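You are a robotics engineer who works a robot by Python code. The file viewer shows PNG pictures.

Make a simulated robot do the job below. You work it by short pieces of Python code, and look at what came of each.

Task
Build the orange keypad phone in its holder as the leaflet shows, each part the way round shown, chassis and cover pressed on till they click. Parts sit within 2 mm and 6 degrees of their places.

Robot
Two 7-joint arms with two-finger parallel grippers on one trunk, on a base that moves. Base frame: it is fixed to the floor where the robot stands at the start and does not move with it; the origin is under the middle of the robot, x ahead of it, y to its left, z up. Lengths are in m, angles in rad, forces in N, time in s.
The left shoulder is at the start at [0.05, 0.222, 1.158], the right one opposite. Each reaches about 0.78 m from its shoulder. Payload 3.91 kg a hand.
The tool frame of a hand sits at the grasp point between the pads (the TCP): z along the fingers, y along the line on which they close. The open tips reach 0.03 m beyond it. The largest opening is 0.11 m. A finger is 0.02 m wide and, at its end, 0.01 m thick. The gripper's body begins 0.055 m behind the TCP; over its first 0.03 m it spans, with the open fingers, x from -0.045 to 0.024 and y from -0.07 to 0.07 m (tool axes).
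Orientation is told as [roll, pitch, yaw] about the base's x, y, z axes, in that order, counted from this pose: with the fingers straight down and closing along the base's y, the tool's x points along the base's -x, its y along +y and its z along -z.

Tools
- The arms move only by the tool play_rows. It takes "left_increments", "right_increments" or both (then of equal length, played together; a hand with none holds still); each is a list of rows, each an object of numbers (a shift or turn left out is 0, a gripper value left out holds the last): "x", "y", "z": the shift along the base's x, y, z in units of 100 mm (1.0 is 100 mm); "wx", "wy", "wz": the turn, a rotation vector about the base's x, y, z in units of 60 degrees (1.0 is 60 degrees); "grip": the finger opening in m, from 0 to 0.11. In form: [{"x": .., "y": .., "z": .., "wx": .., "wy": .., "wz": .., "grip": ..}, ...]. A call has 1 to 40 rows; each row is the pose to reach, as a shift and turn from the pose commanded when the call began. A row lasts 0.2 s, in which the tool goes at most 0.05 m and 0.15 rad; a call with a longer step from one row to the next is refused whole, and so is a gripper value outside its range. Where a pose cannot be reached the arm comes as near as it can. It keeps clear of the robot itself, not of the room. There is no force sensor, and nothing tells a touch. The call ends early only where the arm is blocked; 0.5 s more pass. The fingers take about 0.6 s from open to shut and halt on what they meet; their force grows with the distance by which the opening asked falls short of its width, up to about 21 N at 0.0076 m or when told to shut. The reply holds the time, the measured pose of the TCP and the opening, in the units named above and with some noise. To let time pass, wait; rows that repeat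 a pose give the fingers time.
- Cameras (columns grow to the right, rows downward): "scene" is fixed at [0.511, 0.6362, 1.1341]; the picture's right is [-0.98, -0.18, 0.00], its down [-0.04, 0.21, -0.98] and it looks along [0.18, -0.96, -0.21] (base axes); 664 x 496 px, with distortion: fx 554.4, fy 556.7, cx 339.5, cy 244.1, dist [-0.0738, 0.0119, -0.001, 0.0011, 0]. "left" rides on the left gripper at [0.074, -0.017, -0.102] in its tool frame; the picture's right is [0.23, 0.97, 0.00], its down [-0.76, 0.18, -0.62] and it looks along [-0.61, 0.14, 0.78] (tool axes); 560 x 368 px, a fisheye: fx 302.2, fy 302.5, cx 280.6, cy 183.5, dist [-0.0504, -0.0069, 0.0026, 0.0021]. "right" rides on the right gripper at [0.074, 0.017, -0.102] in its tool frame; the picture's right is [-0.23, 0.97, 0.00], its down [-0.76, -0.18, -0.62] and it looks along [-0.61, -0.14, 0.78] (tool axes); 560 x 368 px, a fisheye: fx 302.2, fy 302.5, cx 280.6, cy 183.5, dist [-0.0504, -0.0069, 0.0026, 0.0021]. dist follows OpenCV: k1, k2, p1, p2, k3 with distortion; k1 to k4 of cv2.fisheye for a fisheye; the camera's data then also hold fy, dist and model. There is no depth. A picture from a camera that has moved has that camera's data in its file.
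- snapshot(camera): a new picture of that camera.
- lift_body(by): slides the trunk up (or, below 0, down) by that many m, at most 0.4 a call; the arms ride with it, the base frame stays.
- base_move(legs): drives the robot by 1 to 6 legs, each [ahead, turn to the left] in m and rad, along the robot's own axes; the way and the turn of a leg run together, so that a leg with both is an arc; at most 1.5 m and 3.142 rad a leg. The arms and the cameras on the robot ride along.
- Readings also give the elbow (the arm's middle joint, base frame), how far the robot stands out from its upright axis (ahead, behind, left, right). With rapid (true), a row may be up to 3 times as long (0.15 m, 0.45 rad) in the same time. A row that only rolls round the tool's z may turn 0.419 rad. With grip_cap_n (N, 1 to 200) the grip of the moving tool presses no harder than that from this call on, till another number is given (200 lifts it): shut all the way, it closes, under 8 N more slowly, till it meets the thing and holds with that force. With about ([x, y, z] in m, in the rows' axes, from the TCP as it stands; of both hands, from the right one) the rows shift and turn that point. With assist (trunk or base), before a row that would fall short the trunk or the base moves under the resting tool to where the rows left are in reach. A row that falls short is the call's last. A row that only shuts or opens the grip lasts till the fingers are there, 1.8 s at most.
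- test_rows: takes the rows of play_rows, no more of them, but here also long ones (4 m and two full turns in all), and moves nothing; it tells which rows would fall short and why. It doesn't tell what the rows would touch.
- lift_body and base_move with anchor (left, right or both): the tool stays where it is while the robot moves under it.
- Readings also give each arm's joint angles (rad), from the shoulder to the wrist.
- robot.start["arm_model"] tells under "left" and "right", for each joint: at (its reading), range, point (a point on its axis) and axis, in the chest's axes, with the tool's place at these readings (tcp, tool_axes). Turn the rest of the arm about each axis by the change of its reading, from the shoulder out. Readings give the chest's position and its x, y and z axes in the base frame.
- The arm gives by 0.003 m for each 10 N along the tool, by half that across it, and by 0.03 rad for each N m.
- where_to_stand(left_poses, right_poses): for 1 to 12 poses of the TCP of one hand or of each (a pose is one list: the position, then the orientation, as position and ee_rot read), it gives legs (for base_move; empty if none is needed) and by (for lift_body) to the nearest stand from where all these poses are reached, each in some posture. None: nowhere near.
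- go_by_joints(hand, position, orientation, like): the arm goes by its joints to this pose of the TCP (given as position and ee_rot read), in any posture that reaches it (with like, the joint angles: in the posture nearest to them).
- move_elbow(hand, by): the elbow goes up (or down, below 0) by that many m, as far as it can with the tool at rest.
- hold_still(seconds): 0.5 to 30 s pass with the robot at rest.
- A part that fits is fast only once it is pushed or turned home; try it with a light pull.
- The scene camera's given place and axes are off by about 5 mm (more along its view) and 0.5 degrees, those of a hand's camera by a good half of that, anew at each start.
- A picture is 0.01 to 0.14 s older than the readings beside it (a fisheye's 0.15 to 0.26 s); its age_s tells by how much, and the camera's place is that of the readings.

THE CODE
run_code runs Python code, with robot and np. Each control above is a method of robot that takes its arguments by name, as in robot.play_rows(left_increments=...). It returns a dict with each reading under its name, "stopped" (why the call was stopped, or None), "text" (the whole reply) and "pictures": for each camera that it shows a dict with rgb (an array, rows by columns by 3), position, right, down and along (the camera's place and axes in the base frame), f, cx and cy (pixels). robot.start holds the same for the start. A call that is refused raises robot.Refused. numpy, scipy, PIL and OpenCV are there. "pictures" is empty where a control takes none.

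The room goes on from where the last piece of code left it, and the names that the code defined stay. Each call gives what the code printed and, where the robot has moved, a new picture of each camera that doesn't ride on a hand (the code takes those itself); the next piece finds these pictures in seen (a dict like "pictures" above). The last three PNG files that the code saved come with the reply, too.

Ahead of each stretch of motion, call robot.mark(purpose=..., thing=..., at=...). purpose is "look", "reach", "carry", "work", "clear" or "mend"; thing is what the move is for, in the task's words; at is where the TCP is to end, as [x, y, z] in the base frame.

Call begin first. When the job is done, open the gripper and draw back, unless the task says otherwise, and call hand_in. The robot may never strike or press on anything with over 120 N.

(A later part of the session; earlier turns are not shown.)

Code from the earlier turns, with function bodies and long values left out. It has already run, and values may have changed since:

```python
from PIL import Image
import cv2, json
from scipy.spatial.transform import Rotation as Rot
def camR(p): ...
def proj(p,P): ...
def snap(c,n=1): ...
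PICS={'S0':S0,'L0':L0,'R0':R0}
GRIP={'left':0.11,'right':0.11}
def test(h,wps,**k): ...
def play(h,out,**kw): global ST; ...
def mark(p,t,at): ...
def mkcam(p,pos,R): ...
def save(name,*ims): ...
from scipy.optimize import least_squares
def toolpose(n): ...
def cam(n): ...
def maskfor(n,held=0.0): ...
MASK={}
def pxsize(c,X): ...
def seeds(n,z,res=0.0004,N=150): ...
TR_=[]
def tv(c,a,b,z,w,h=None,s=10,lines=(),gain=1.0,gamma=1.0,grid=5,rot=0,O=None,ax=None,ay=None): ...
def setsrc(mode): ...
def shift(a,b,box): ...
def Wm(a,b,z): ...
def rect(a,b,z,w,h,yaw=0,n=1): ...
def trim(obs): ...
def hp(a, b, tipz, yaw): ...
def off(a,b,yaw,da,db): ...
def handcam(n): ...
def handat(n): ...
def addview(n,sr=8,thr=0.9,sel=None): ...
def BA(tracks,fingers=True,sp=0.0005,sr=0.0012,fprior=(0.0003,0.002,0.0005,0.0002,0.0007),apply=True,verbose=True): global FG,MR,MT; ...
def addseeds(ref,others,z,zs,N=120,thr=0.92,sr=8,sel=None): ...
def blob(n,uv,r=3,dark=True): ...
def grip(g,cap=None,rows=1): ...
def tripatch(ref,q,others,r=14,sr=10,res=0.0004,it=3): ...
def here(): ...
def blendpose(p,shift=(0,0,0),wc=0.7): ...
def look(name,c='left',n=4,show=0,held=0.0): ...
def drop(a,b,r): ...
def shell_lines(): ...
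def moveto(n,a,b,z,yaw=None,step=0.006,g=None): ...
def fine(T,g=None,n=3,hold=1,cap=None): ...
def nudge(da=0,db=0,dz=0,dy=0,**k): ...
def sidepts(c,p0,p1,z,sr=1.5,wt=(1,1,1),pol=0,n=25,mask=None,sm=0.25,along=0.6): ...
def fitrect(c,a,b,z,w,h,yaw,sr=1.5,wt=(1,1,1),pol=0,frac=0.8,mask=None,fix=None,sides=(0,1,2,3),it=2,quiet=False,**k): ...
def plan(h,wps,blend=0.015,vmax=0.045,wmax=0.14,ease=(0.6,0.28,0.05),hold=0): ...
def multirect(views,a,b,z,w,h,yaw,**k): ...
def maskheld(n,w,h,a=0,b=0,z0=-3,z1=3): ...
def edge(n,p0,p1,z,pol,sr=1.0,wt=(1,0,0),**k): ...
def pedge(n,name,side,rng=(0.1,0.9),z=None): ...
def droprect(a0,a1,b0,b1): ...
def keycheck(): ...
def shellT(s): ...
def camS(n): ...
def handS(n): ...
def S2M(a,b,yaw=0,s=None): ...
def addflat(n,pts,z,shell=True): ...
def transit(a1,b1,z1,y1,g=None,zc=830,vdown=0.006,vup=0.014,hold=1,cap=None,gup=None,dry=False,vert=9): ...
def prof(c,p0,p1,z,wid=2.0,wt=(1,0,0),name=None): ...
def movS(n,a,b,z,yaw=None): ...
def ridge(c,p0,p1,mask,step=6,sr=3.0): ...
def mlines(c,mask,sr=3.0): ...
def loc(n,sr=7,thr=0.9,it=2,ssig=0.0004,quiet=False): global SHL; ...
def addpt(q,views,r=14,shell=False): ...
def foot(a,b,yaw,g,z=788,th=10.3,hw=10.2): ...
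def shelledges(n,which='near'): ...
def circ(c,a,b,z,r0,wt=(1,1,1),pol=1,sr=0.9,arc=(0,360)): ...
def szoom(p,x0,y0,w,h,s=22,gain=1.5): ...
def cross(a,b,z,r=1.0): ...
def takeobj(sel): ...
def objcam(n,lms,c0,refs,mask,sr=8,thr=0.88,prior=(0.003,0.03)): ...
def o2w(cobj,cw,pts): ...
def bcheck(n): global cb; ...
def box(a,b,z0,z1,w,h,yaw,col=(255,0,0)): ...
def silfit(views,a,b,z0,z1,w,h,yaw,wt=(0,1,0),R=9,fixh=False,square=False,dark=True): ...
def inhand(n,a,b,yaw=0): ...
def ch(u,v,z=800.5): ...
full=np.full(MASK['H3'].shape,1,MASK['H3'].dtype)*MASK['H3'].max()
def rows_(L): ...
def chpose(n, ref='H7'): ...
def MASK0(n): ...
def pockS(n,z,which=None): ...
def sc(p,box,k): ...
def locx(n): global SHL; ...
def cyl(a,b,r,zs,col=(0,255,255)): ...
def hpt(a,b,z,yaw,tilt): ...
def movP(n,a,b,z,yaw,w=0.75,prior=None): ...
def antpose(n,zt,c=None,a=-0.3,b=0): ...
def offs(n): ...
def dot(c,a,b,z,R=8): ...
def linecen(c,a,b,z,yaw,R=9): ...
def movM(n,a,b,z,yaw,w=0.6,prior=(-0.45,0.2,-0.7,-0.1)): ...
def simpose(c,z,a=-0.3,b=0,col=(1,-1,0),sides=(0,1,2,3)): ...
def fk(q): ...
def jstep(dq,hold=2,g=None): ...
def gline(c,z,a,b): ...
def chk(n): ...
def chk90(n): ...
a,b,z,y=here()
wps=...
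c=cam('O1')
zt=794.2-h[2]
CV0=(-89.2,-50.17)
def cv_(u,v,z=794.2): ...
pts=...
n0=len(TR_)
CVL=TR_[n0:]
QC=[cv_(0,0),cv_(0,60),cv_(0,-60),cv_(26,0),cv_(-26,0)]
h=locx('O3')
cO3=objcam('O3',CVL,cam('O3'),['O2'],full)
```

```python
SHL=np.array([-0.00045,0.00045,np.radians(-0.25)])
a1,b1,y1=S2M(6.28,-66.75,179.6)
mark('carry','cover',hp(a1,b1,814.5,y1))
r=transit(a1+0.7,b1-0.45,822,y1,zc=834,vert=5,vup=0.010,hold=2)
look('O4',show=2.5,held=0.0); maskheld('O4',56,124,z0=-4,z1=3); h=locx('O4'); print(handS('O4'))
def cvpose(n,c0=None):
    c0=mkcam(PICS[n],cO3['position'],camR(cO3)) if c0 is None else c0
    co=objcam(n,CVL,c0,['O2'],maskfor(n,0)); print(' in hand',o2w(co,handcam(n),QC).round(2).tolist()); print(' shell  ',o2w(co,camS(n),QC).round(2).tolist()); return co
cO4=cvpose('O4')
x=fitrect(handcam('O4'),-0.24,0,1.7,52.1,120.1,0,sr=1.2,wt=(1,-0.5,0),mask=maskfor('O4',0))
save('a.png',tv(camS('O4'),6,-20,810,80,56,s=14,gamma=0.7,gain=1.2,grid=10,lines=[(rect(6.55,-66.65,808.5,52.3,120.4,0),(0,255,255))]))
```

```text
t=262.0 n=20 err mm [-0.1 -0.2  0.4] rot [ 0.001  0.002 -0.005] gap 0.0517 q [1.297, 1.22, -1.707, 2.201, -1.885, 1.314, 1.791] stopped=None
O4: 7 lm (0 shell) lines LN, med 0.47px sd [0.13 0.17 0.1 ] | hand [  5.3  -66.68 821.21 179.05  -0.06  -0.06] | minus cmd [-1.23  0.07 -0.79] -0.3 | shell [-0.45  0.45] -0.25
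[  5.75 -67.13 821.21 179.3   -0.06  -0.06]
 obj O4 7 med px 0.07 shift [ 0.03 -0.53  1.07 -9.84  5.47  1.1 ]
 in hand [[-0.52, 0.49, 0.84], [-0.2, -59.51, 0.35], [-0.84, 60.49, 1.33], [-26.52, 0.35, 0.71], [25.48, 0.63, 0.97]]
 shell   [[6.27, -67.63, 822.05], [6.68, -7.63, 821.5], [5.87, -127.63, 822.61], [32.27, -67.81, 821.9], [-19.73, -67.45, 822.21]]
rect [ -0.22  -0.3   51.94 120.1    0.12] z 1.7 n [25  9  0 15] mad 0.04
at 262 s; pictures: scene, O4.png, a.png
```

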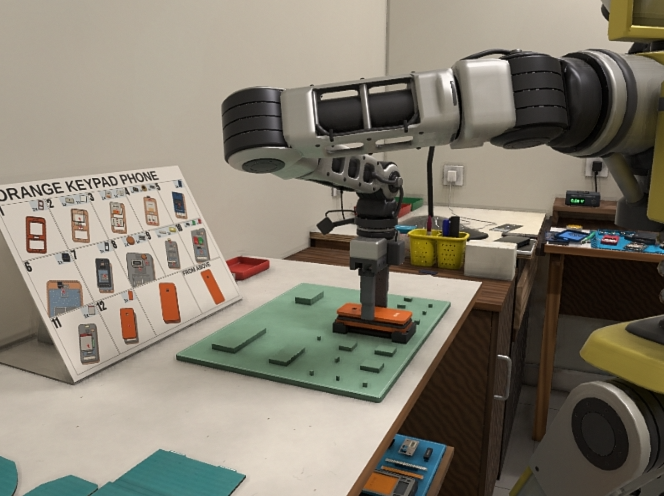

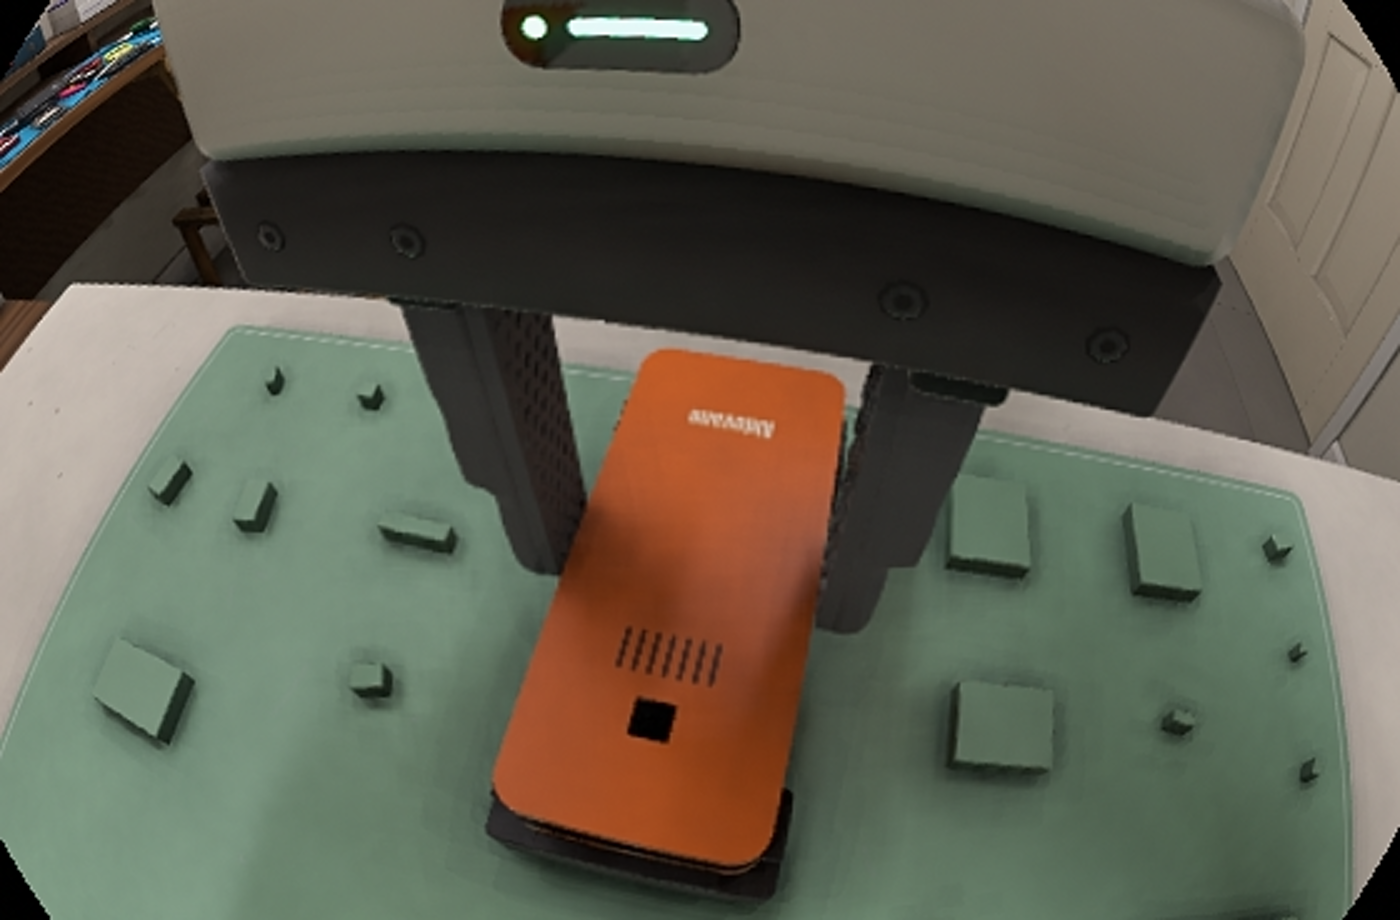

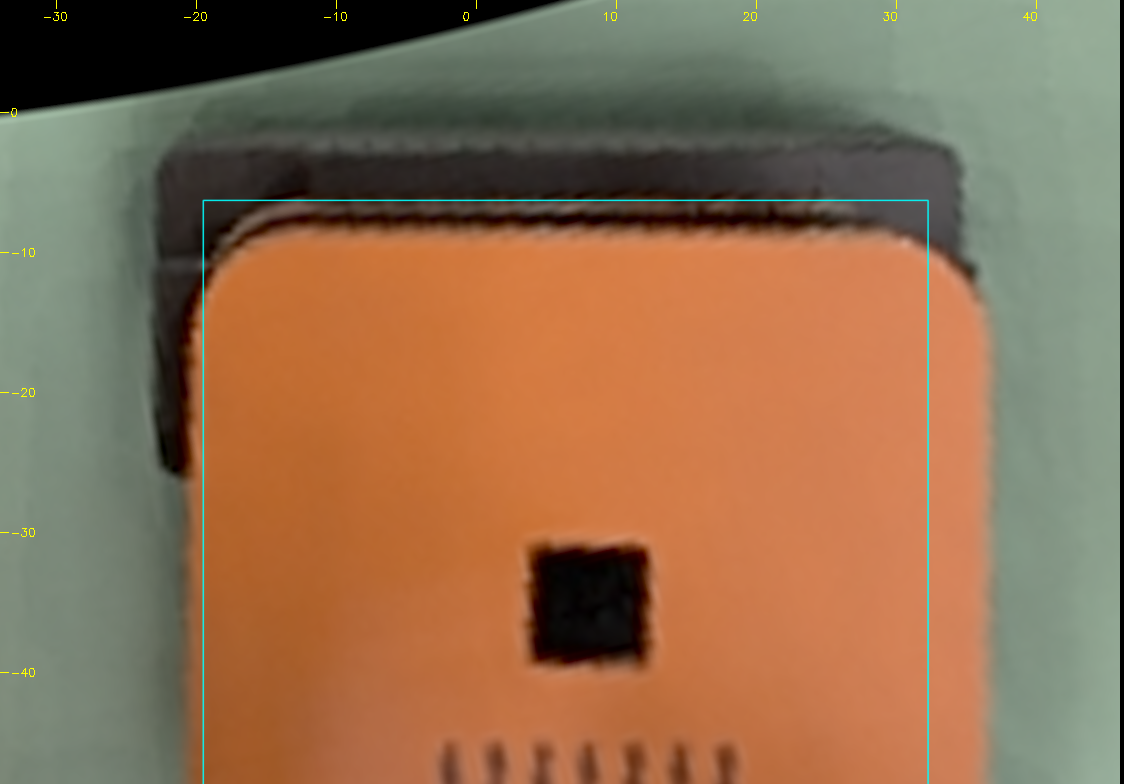

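```python
for n in ['O2','O3','O4']:
    c=handcam(n); zt_=1.7
    print(n,'hole',fitrect(c,-0.2,-36,zt_,7.75,7.75,0,sr=1.0,wt=(1,0,0),quiet=True).round(2))
    prof(c,(0,-65),(0,-56),zt_,24,(1,0,0),'  near end'); prof(c,(0,55),(0,66),zt_,20,(1,-1,0),'  far end')
    prof(c,(-31,-40),(-22,-40),zt_,16,(1,-1,0),'  left n'); prof(c,(21,-40),(31,-40),zt_,16,(1,-1,0),'  right n'); prof(c,(-31,48),(-22,48),zt_,8,(1,-1,0),'  left f'); prof(c,(21,48),(31,48),zt_,8,(1,-1,0),'  right f')
c=camS('O4'); prof(c,(-6,-10),(-6,-3),808.5,10,(1,0,0),'shell top edge l'); prof(c,(18,-10),(18,-3),808.5,10,(1,0,0),'shell top edge r')
p=snap('scene',8); save('b.png',sc(p,(325,290,425,345),10))
```

```text
O2 hole [ -0.37 -36.11   7.8    7.73   0.91]
  near end -60.15(+94)
  far end 60.00(-34)
  left n -26.40(+68)
  right n 25.65(-72)
  left f -26.65(+51)
  right f 25.35(-51)
O3 hole [ -0.17 -35.96   7.85   7.75   1.13]
  near end -60.00(+97)
  far end 60.10(-34)
  left n -26.10(+68)
  right n 25.90(-72)
  left f -26.30(+50)
  right f 25.75(-48)
O4 hole [ -0.18 -35.95   7.8    7.72   1.13]
  near end -62.35(+39) -61.55(-46) -60.45(+125)
  far end 60.05(-32)
  left n -26.10(+62)
  right n 25.90(-50)
  left f -26.25(+53)
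  right f 25.75(-56)
shell top edge l -8.50(-105) -7.40(+38) -6.60(-35)
shell top edge r -8.65(-112) -7.30(+42) -6.45(-32)
at 262 s; pictures: b.png
```

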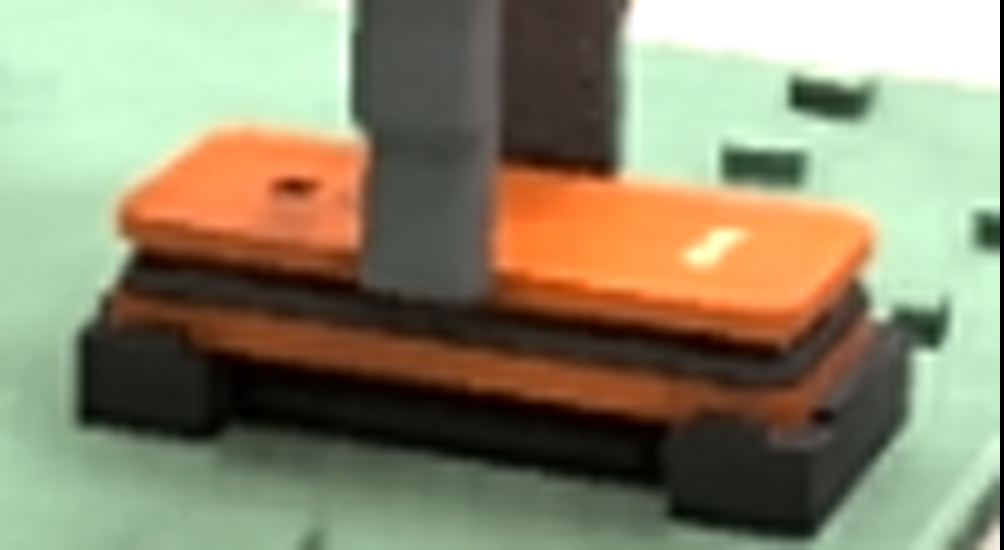

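```python
r=fine(movP('O4',6.37,-66.67,814.7,179.7,w=0.5,prior=(-0.85,0.35,-0.75,-0.1)),n=6,hold=3)
look('O5'); maskheld('O5',56,124,z0=-4,z1=3); h=locx('O5'); print(handS('O5'))
def cvedges(n,c,z,a0=0,b0=0,s=1):
    print(n,'hole',fitrect(c,a0-0.2*s,b0-36*s,z,7.75,7.75,0,sr=1.5,wt=(1,0,0),quiet=True).round(2))
    prof(c,(a0,b0-65*s),(a0,b0-56*s),z,24,(1,0,0),'  hole end'); prof(c,(a0,b0+55*s),(a0,b0+66*s),z,20,(1,-1,0),'  text end')
    for v in(-40,48): prof(c,(a0-31,b0+v*s),(a0+31,b0+v*s),z,8,(1,-1,0),f'  across {v}')
cvedges('O5',handcam('O5'),1.7)
p=snap('scene',8); save('b.png',sc(p,(325,290,425,345),10))
```

```text
t=263.9 n=9 err mm [ 0.5 -0.5  0.3] rot [ 0.004  0.003 -0.   ] gap 0.0517 q [1.283, 1.211, -1.712, 2.187, -1.897, 1.302, 1.799] stopped=None
O5: 7 lm (0 shell) lines LN, med 0.43px sd [0.12 0.16 0.09] | hand [  6.1  -66.09 815.06 179.56  -0.09  -0.13] | minus cmd [-0.86  0.34 -0.41] -0.09 | shell [-0.45  0.45] -0.25
[  6.55 -66.54 815.06 179.81  -0.09  -0.13]
O5 hole [ -0.18 -35.95   7.8    7.74   0.81]
  hole end -64.50(-29) -60.95(+88) -60.10(+80)
  text end 60.05(-33)
  across -40 -26.10(+65) -3.95(-26) 3.70(+25) 25.90(-52)
  across 48 -26.40(+60) 25.80(-51)
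at 264 s; pictures: scene, b.png
```

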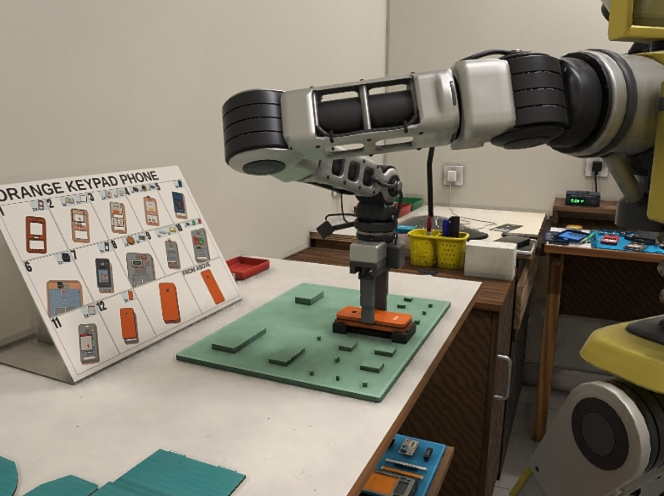

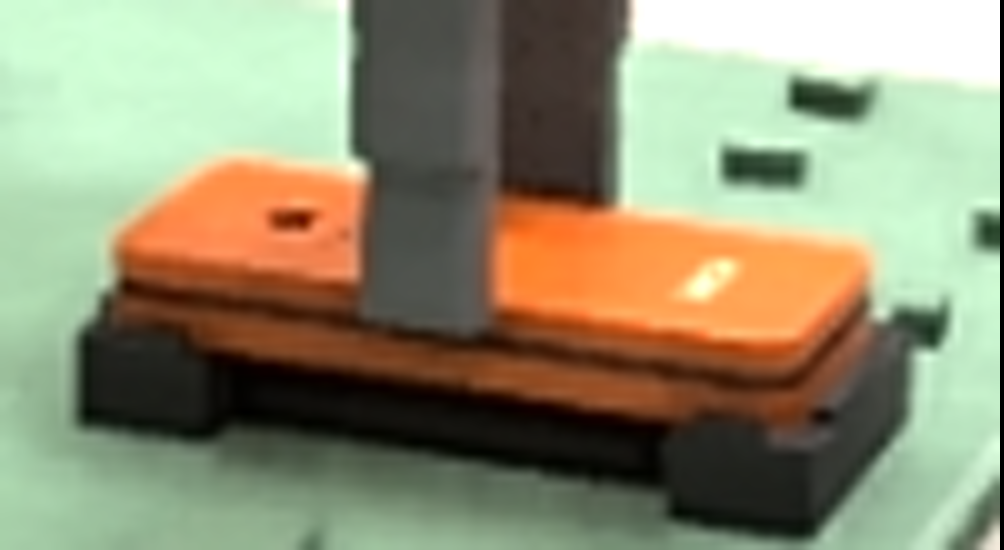

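```python
r=grip(0.057,rows=3)
look('O6'); maskheld('O6',56,124,z0=-4,z1=3); h=locx('O6'); print(handS('O6'))
from scipy.ndimage import map_coordinates
def cvfit(n,x0,ref=None,z0=None):
    """6-DoF fit of the cover's top outline + hole in the shell frame; x=(a,b,z,roll,pitch,yaw) mm/deg"""
    c=camS(n); m=maskfor(n,0); x=np.array(x0,float)
    E=[]  # (point, outward normal, weights, polarity)
    for v in np.r_[np.arange(-50,-14,2.),np.arange(16,51,2.)]:
        for s in(-1,1): E.append(((s*26.05,v),(s,0),(1,-1,0),-1))
    for u in np.arange(-17,17.1,1.5): E.append(((u,-60.05),(0,-1),(1,-1,0),-1))
    for t in np.arange(-2.5,2.6,0.5):
        for s in(-1,1): E.append(((s*3.88,35.98+t),(s,0),(1,0,0),1)); E.append(((t,35.98+s*3.88),(0,s),(1,0,0),1))
    P=np.array([e[0] for e in E]); N=np.array([e[1] for e in E],float)
    def W3(x,P): 
        Q=np.c_[P,np.zeros(len(P))]@Rot.from_euler('yxz',x[3:],degrees=True).as_matrix().T+x[:3]; return np.array([Wm(*q) for q in Q])
    for sr in(2.5,1.0):
        obs=[]
        for i,e in enumerate(E):
            s=np.arange(-sr,sr+.01,0.05); T=np.array([-N[i,1],N[i,0]]); val=0
            for k in(-0.5,0,0.5):
                uv=proj(c,W3(x,P[i]+s[:,None]*N[i]+k*T)); val=val+map_coordinates((c['f32']*np.array(e[2],np.float32)).sum(2),[uv[:,1],uv[:,0]],order=1) if False else val+cv2.remap((c['f32']@np.array(e[2],np.float32)),uv[None,:,0].astype(np.float32),uv[None,:,1].astype(np.float32),cv2.INTER_CUBIC)[0]
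            from scipy.ndimage import gaussian_filter1d
            g=gaussian_filter1d(val,4,order=1)*e[3]; k=np.argmax(g); u=proj(c,W3(x,(P[i]+s[k]*N[i])[None]))[0]
            if 2<k<len(s)-3 and g[k]>1.5 and 0<u[0]<559 and 0<u[1]<367 and m[int(u[1]),int(u[0])]: obs.append((i,u))
        idx=np.array([o[0] for o in obs]); UV=np.array([o[1] for o in obs])
        def res(x):
            p0=proj(c,W3(x,P[idx])); p1=proj(c,W3(x,P[idx]+np.c_[-N[idx,1],N[idx,0]]*0.2)); t=p1-p0; t/=np.linalg.norm(t,axis=1,keepdims=True); d=UV-p0
            return np.r_[(d[:,0]*t[:,1]-d[:,1]*t[:,0])/0.15,x[3]/0.5,x[4]/2]
        s_=least_squares(res,x,loss='soft_l1'); x=s_.x
    sd=np.sqrt(np.diag(np.linalg.inv(s_.jac.T@s_.jac)))
    print(n,'cover',x.round(2),'sd',sd.round(2),len(idx),'| top end z',round(x[2]+60*np.sin(np.radians(x[4])),2),'foot end z',round(x[2]-60*np.sin(np.radians(x[4])),2)); return x
for n,z_ in [('O4',822.9),('O5',816.8),('O6',816.5)]:
    hs=handS(n); cvfit(n,[hs[0]+0.2,hs[1],z_,0,0,hs[3]-180+0.1]); print('   hand+1.7',hs[2]+1.7)
p=snap('scene',8); PICS['S12']=p; save('b.png',sc(p,(325,290,425,345),10))
```

```text
t=264.9 n=3 err mm [ 0.5 -0.5  0.3] rot [ 0.004  0.003 -0.   ] gap 0.057 q [1.283, 1.211, -1.712, 2.187, -1.897, 1.302, 1.799] stopped=None
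O6: 7 lm (0 shell) lines LN, med 0.46px sd [0.12 0.16 0.09] | hand [  6.21 -66.08 815.09 179.54  -0.1   -0.14] | minus cmd [-0.75  0.35 -0.38] -0.11 | shell [-0.45  0.45] -0.25
[  6.66 -66.53 815.09 179.79  -0.1   -0.14]
O4 cover [  6.07 -67.17 822.9    0.93  -0.05  -0.5 ] sd [0.03 0.04 0.09 0.26 0.09 0.05] 98 | top end z 822.85 foot end z 822.95
   hand+1.7 822.9100000000001
O5 cover [  6.87 -66.56 816.76   0.8   -0.09   0.03] sd [0.03 0.04 0.09 0.26 0.09 0.04] 99 | top end z 816.67 foot end z 816.85
   hand+1.7 816.76
O6 cover [  6.88 -66.63 816.45   0.12   0.08  -0.05] sd [0.02 0.04 0.07 0.2  0.07 0.03] 129 | top end z 816.53 foot end z 816.37
   hand+1.7 816.7900000000001
at 265 s; pictures: scene, b.png
```

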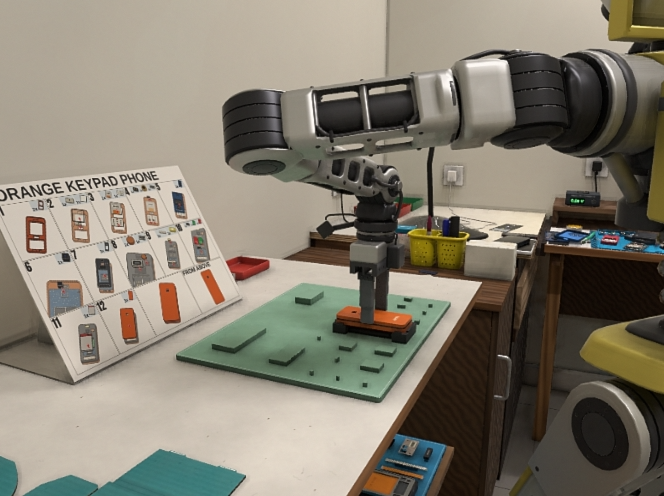

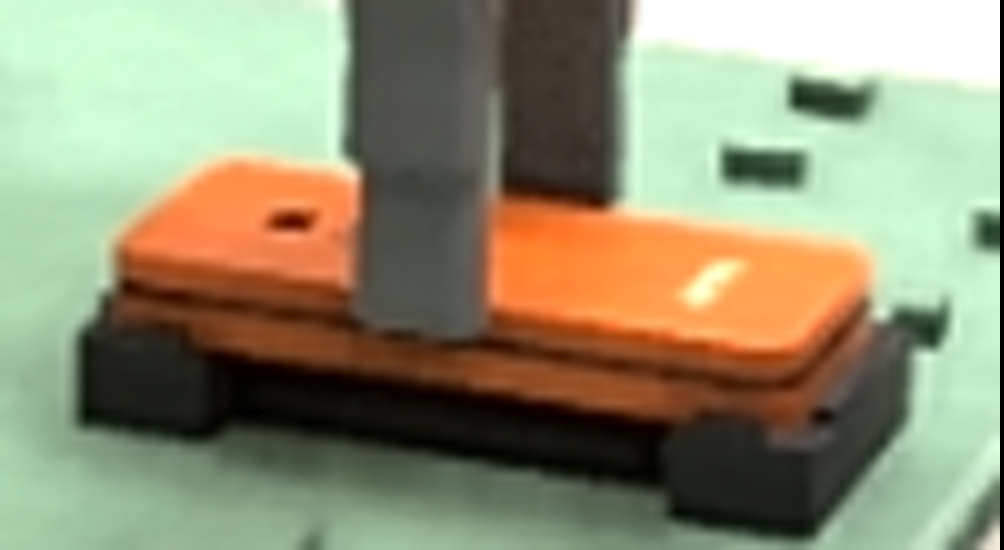

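```python
a,b,z,y=here(); print(a,b,z,y); g0=GRIP['left']; g1=0.034
mark('work','cover',hp(a,b,816.3,y))
Z=[(818.5,g0),(821.5,g0),(822.5,g1),(822.5,g1),(821,g1),(819,g1),(817,g1),(815,g1),(812.5,g1),(810,g1),(808.3,g1),(807.7,g1),(807.7,g1)]
r=play('left',rows_([(a,b,zz,y,g) for zz,g in Z]))
def lookp(n):
    p=look(n); T=p['cmd'].copy(); T[2]=p['st']['raw_p'][2]+0.0004; p['cmd']=T; blendpose(p); return p
lookp('O7'); maskheld('O7',56,124,z0=-6,z1=0); h=locx('O7'); print(handS('O7'))
cvfit('O7',[6.8,-66.6,815.2,0,0,0])
p=snap('scene',8); PICS['S13']=p; save('b.png',np.vstack([sc(PICS[n],(325,295,425,345),10) for n in ['S12','S13']]))
```

```text
6.959236992031938 -66.42973653556909 815.47 179.64999999999998
t=267.6 n=13 err mm [ 1.6 -0.6  8.5] rot [-0.002 -0.006 -0.001] gap 0.0356 q [1.358, 1.211, -1.782, 2.196, -1.885, 1.286, 1.808] stopped=None
O7: 7 lm (0 shell) lines LN, med 0.41px sd [0.12 0.17 0.09] | hand [  6.88 -65.67 815.93 179.43   0.14   0.24] | minus cmd [-0.08  0.76 -0.67] -0.22 | shell [-0.45  0.45] -0.25
[  7.33 -66.12 815.93 179.68   0.14   0.24]
O7 cover [  6.9  -66.92 814.83  -0.18   0.03  -0.07] sd [0.03 0.04 0.08 0.21 0.05 0.05] 105 | top end z 814.86 foot end z 814.79
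at 268 s; pictures: scene, b.png
```

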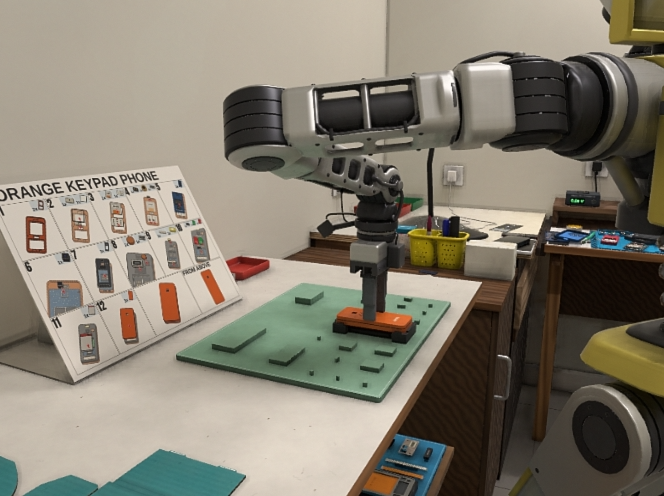

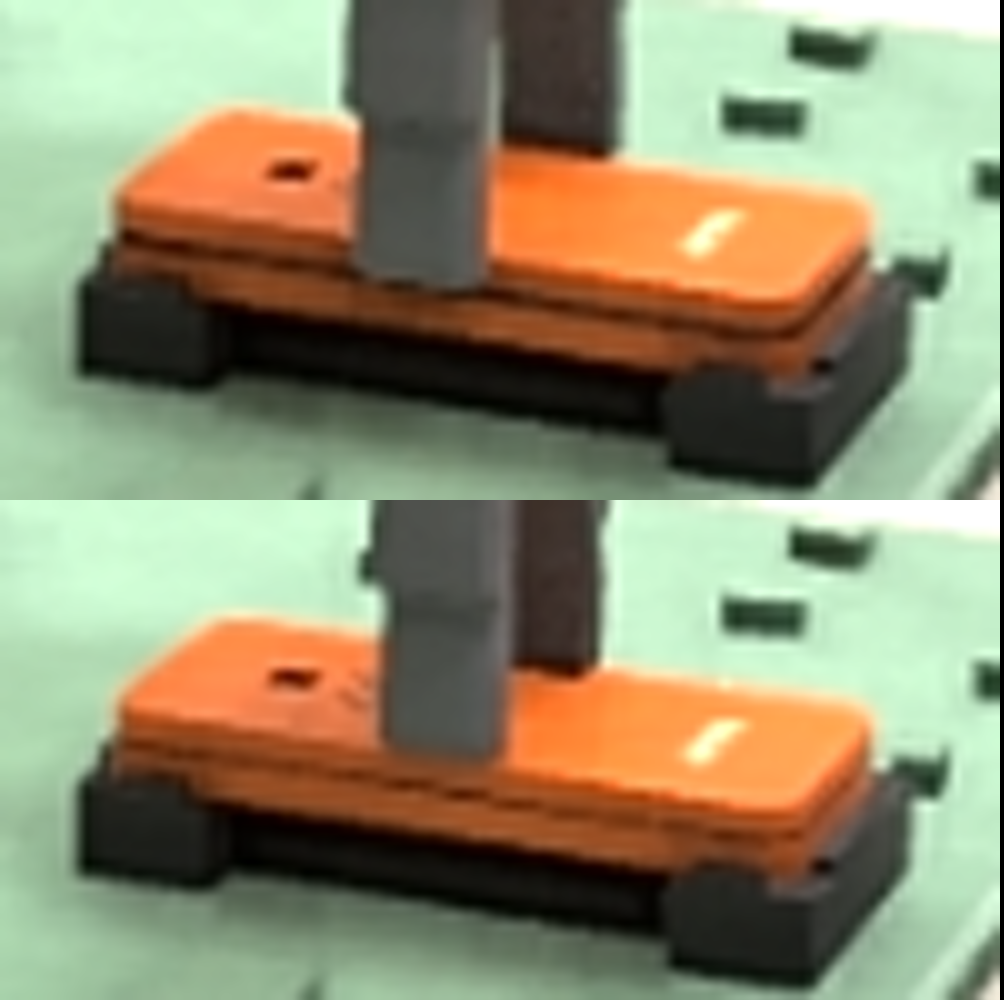

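```python
a,b,z,y=here()
mark('clear','cover',hp(a,b,825,y))
Z=[(812,g1),(818,g1),(823,g1),(825.5,0.058),(826,0.058),(826,0.058)]
r=play('left',rows_([(a,b,zz,y,g) for zz,g in Z]))
look('O8',show=2.5); maskheld('O8',56,124,z0=-14,z1=-8); h=locx('O8'); print(handS('O8'))
cvfit('O8',[6.8,-66.8,815.0,0,0,0])
p=snap('scene',8); PICS['S14']=p; save('b.png',np.vstack([sc(PICS[n],(325,300,425,345),10) for n in ['S12','S13','S14']]))
```

```text
t=268.9 n=6 err mm [ 1.7 -0.5 -1.1] rot [0.002 0.001 0.001] gap 0.058 q [1.374, 1.222, -1.763, 2.21, -1.857, 1.312, 1.803] stopped=None
O8: 7 lm (0 shell) lines LN, med 0.37px sd [0.12 0.17 0.1 ] | hand [  5.86 -65.87 824.76 179.55  -0.02  -0.01] | minus cmd [-1.1   0.56 -1.24] -0.1 | shell [-0.45  0.45] -0.25
[  6.31 -66.32 824.76 179.8   -0.02  -0.01]
O8 cover [  6.75 -66.75 815.3   -0.07  -0.    -0.12] sd [0.02 0.04 0.08 0.19 0.06 0.03] 139 | top end z 815.29 foot end z 815.3
at 269 s; pictures: scene, O8.png, b.png
```

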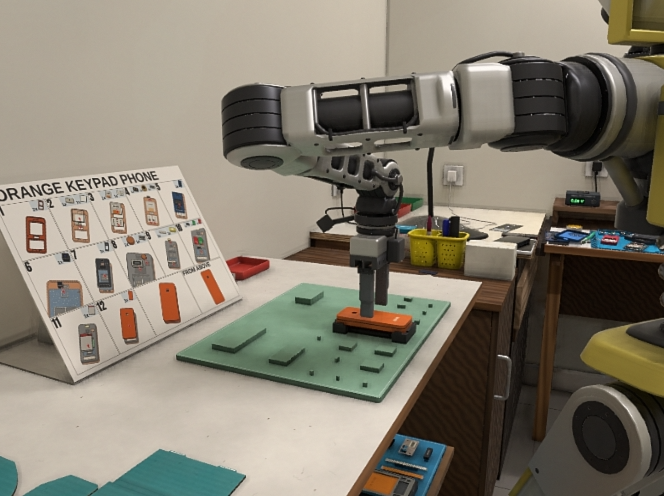

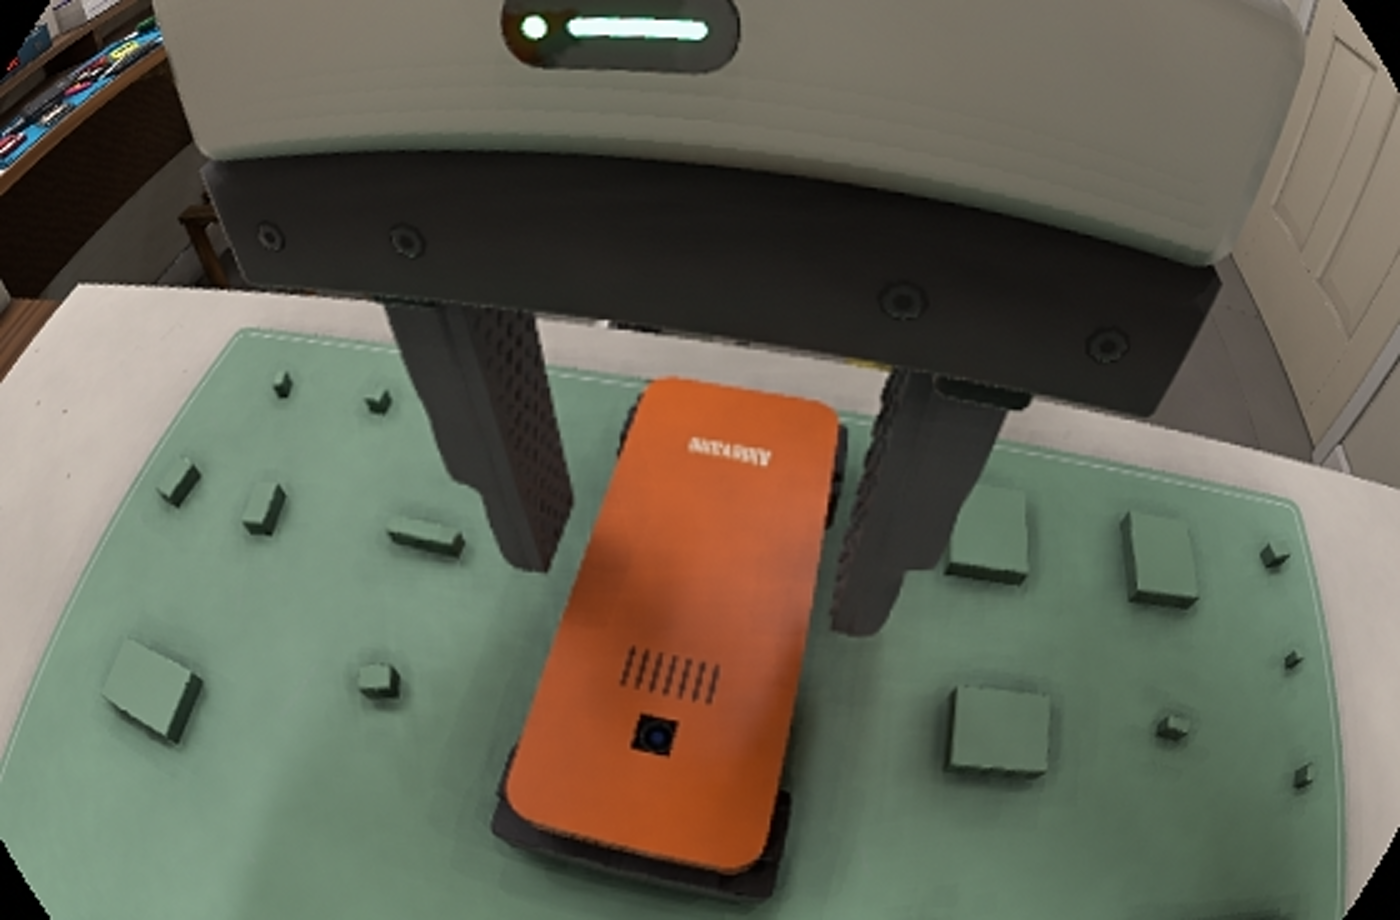

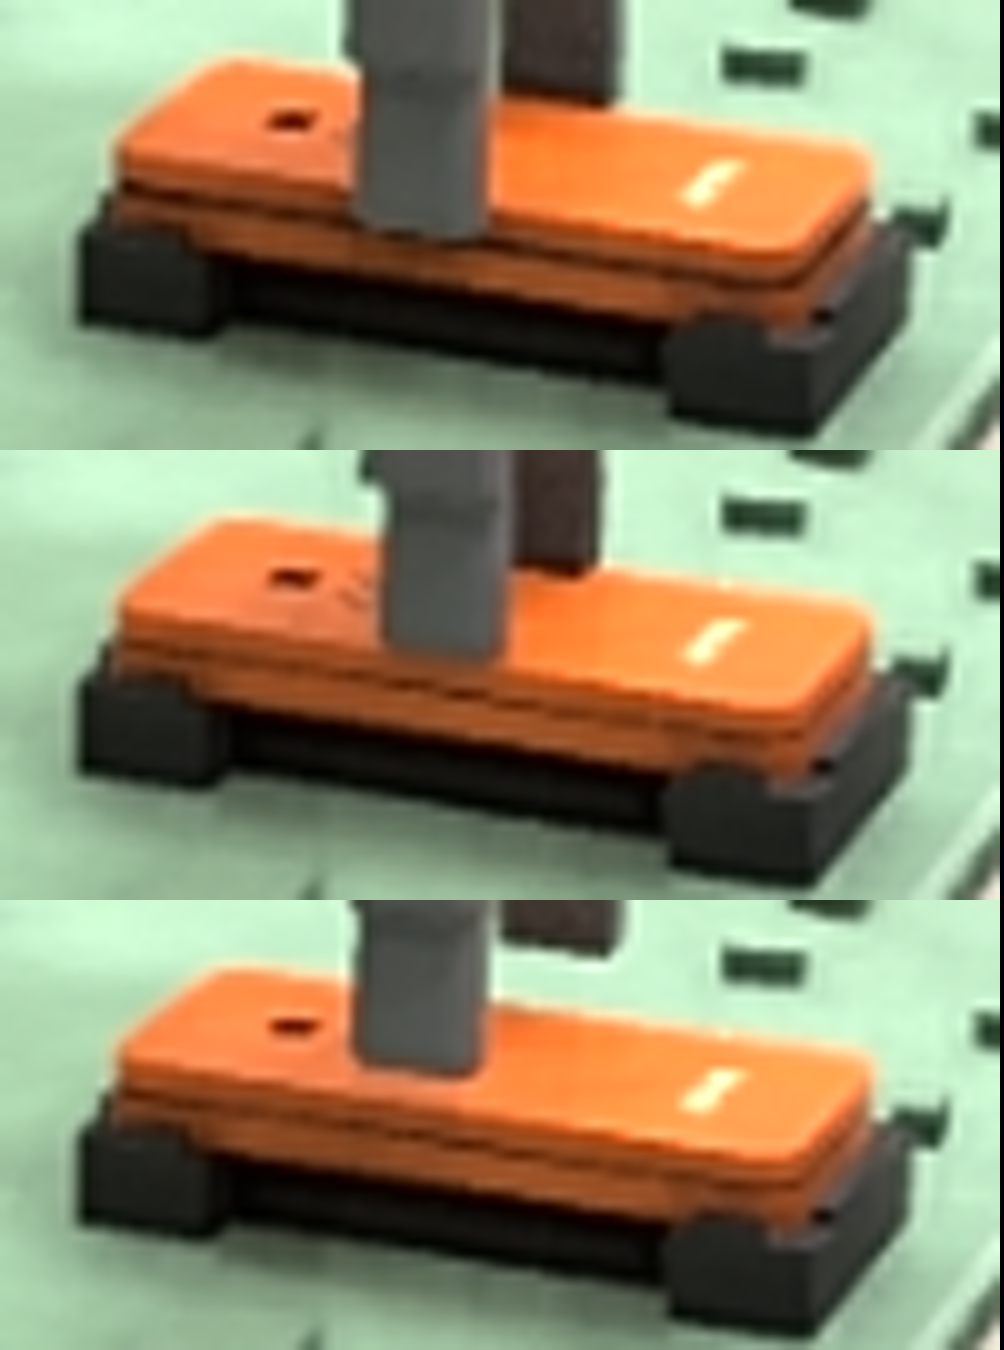

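```python
print(here())
p=snap('scene',8)
save(sc(p,(325,300,425,345),10),'chk0.png') if False else None
```

```text
(np.float64(6.959236992031938), np.float64(-66.42973653556909), np.float64(826.0), np.float64(179.64999999999998))
at 269 s; pictures: none, as the robot has not moved
```

```python
p=snap('scene',8)
save('chk0.png',sc(p,(315,270,435,350),9))
q=look('O9',show=2.5)
print([k for k in PICS.keys()][-25:])
print(cvfit('O8',[6.8,-66.8,815,0,0,0]))
Image.fromarray(p['rgb']).resize((1328,992),Image.BICUBIC).save('chk1.png')
```

```text
['Y3', 'Y4', 'Y5', 'Y6', 'Y7', 'Y8', 'Z1', 'Z2', 'Z3', 'Z4', 'Z5', 'Z6', 'S11', 'O1', 'O2', 'O3', 'O4', 'O5', 'O6', 'S12', 'O7', 'S13', 'O8', 'S14', 'O9']
O8 cover [  6.75 -66.75 815.3   -0.07  -0.    -0.12] sd [0.02 0.04 0.08 0.19 0.06 0.03] 139 | top end z 815.29 foot end z 815.3
[  6.75482455 -66.74559325 815.29795959  -0.07193036  -0.00495619  -0.12101787]
at 269 s; pictures: chk0.png, O9.png, chk1.png
```

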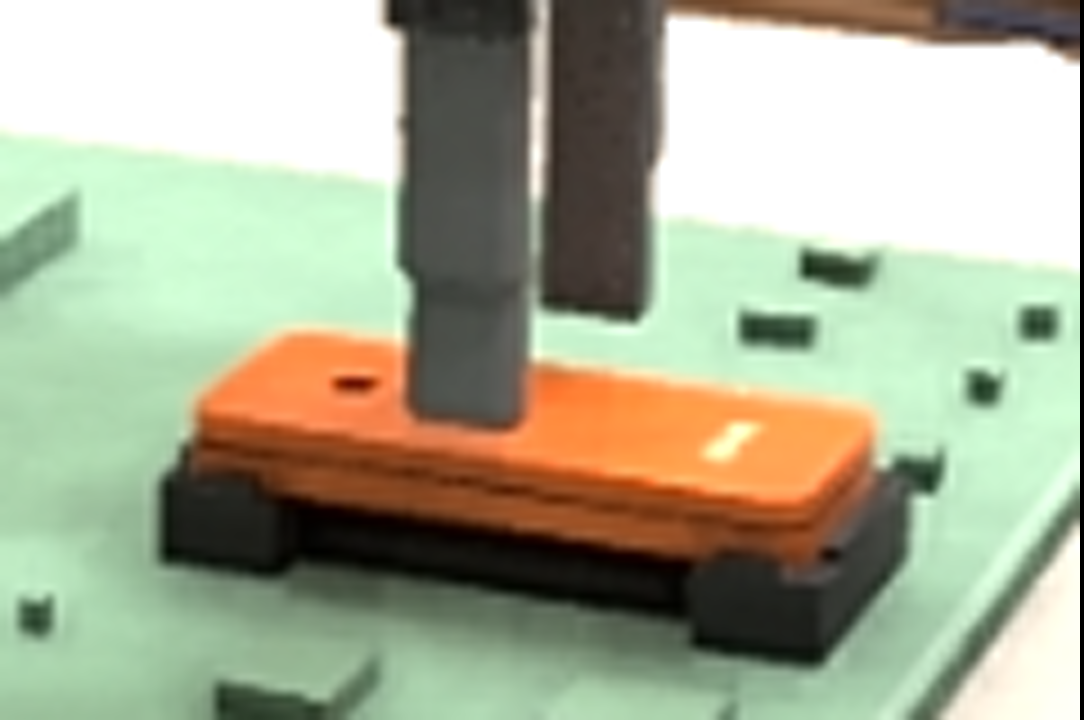

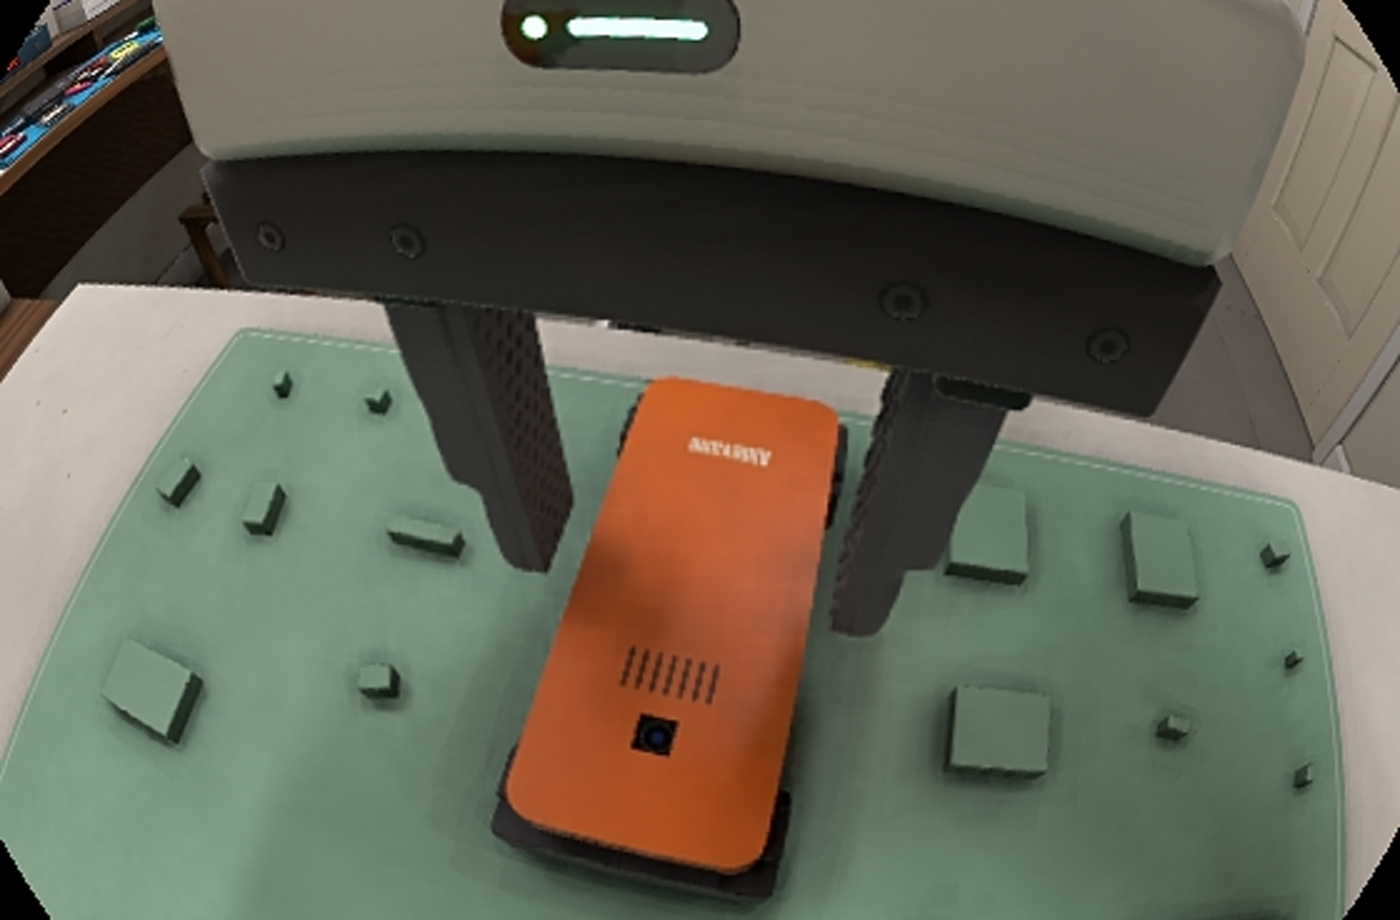

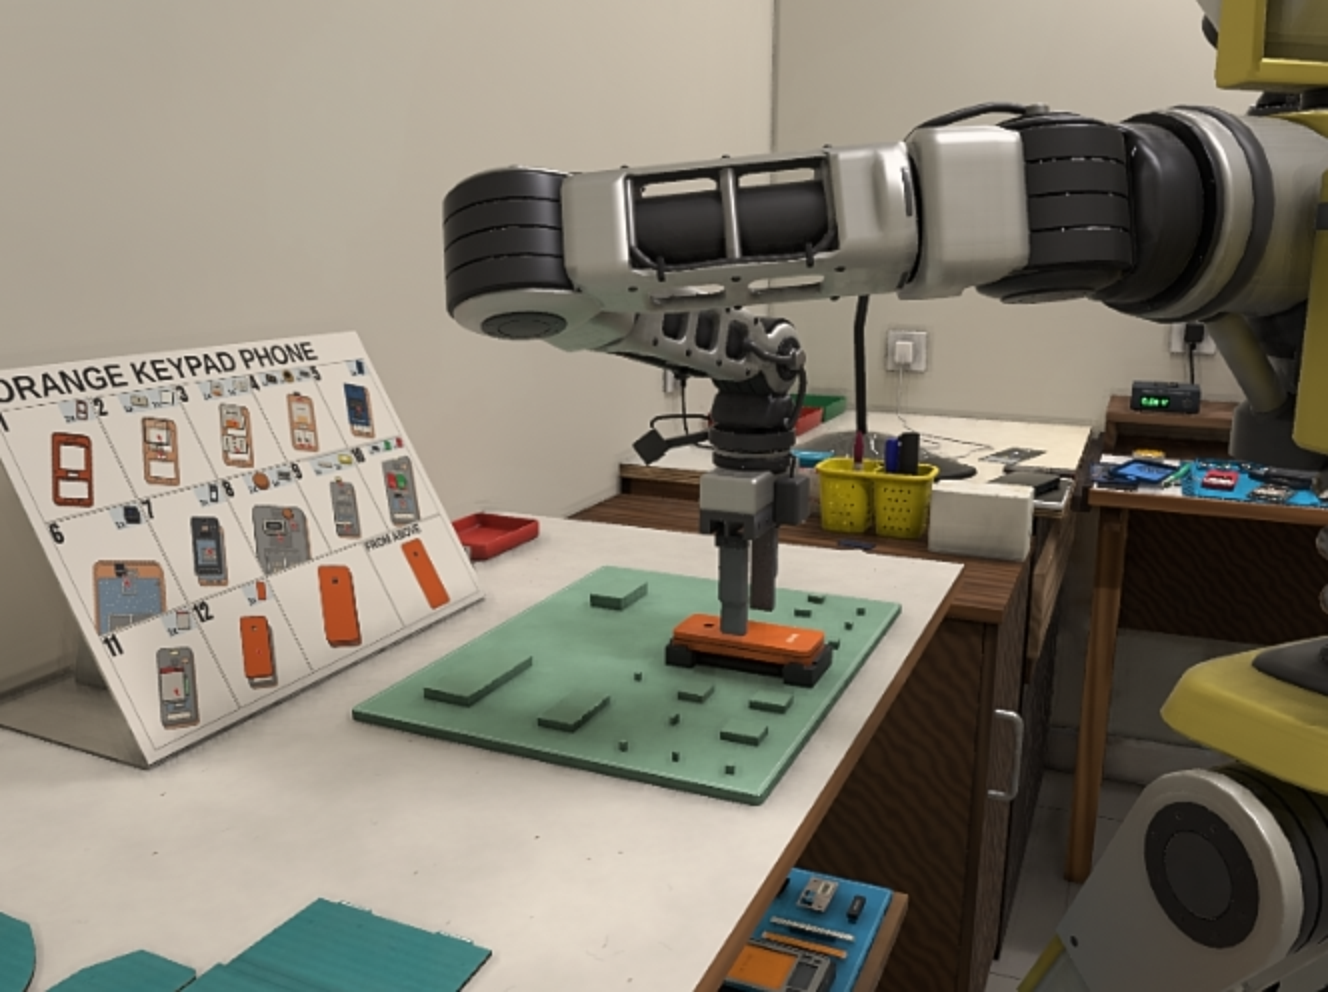

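```python
ims=[sc(PICS[n],(328,300,422,345),12) for n in ('S12','S13','S14')]
Image.fromarray(np.vstack(ims)).save('cmp.png')
from scipy.ndimage import shift as ndshift
def subshift(A,B,box):
    x0,y0,x1,y1=box
    def r(s):
        Bs=np.stack([ndshift(B[y0-6:y1+6,x0-6:x1+6,k],(s[1],s[0]),order=3,mode='nearest')[6:-6,6:-6] for k in range(3)],2)
        return (A[y0:y1,x0:x1]-s[2]*Bs).ravel()
    s=least_squares(r,[0,0,1.],diff_step=None,x_scale=[1,1,.1]); return -s.x[:2].round(3),s.x[2].round(3),np.sqrt(np.mean(s.fun**2)).round(2)
for nm,box in dict(top_far=(337,305,357,311),foot_far=(392,311,411,318),logo=(392,315,402,323),hole=(350,310,359,315),seam_top=(338,316,356,323),seam_foot=(385,322,402,330),holder=(390,334,412,345)).items():
    print(nm,[subshift(PICS['S12']['f32'],PICS[n]['f32'],box) for n in('S13','S14')])
```

```text
top_far [(array([-0., -0.]), np.float64(0.984), np.float64(12.75)), (array([-0., -0.]), np.float64(0.987), np.float64(12.14))]
foot_far [(array([-0., -0.]), np.float64(0.993), np.float64(14.68)), (array([0.031, 0.656]), np.float64(0.993), np.float64(3.35))]
logo [(array([0.15 , 0.784]), np.float64(1.001), np.float64(2.04)), (array([-0., -0.]), np.float64(0.99), np.float64(14.35))]
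hole [(array([0.177, 0.686]), np.float64(1.014), np.float64(5.98)), (array([0.125, 0.582]), np.float64(0.96), np.float64(6.67))]
seam_top [(array([-0., -0.]), np.float64(0.83), np.float64(10.88)), (array([-1.307, -0.064]), np.float64(0.848), np.float64(9.15))]
seam_foot [(array([-0., -0.]), np.float64(0.853), np.float64(16.77)), (array([0.081, 0.569]), np.float64(0.938), np.float64(7.97))]
holder [(array([ 0.02 , -0.027]), np.float64(0.986), np.float64(0.96)), (array([ 0.001, -0.013]), np.float64(0.996), np.float64(0.81))]
at 269 s; pictures: cmp.png
```

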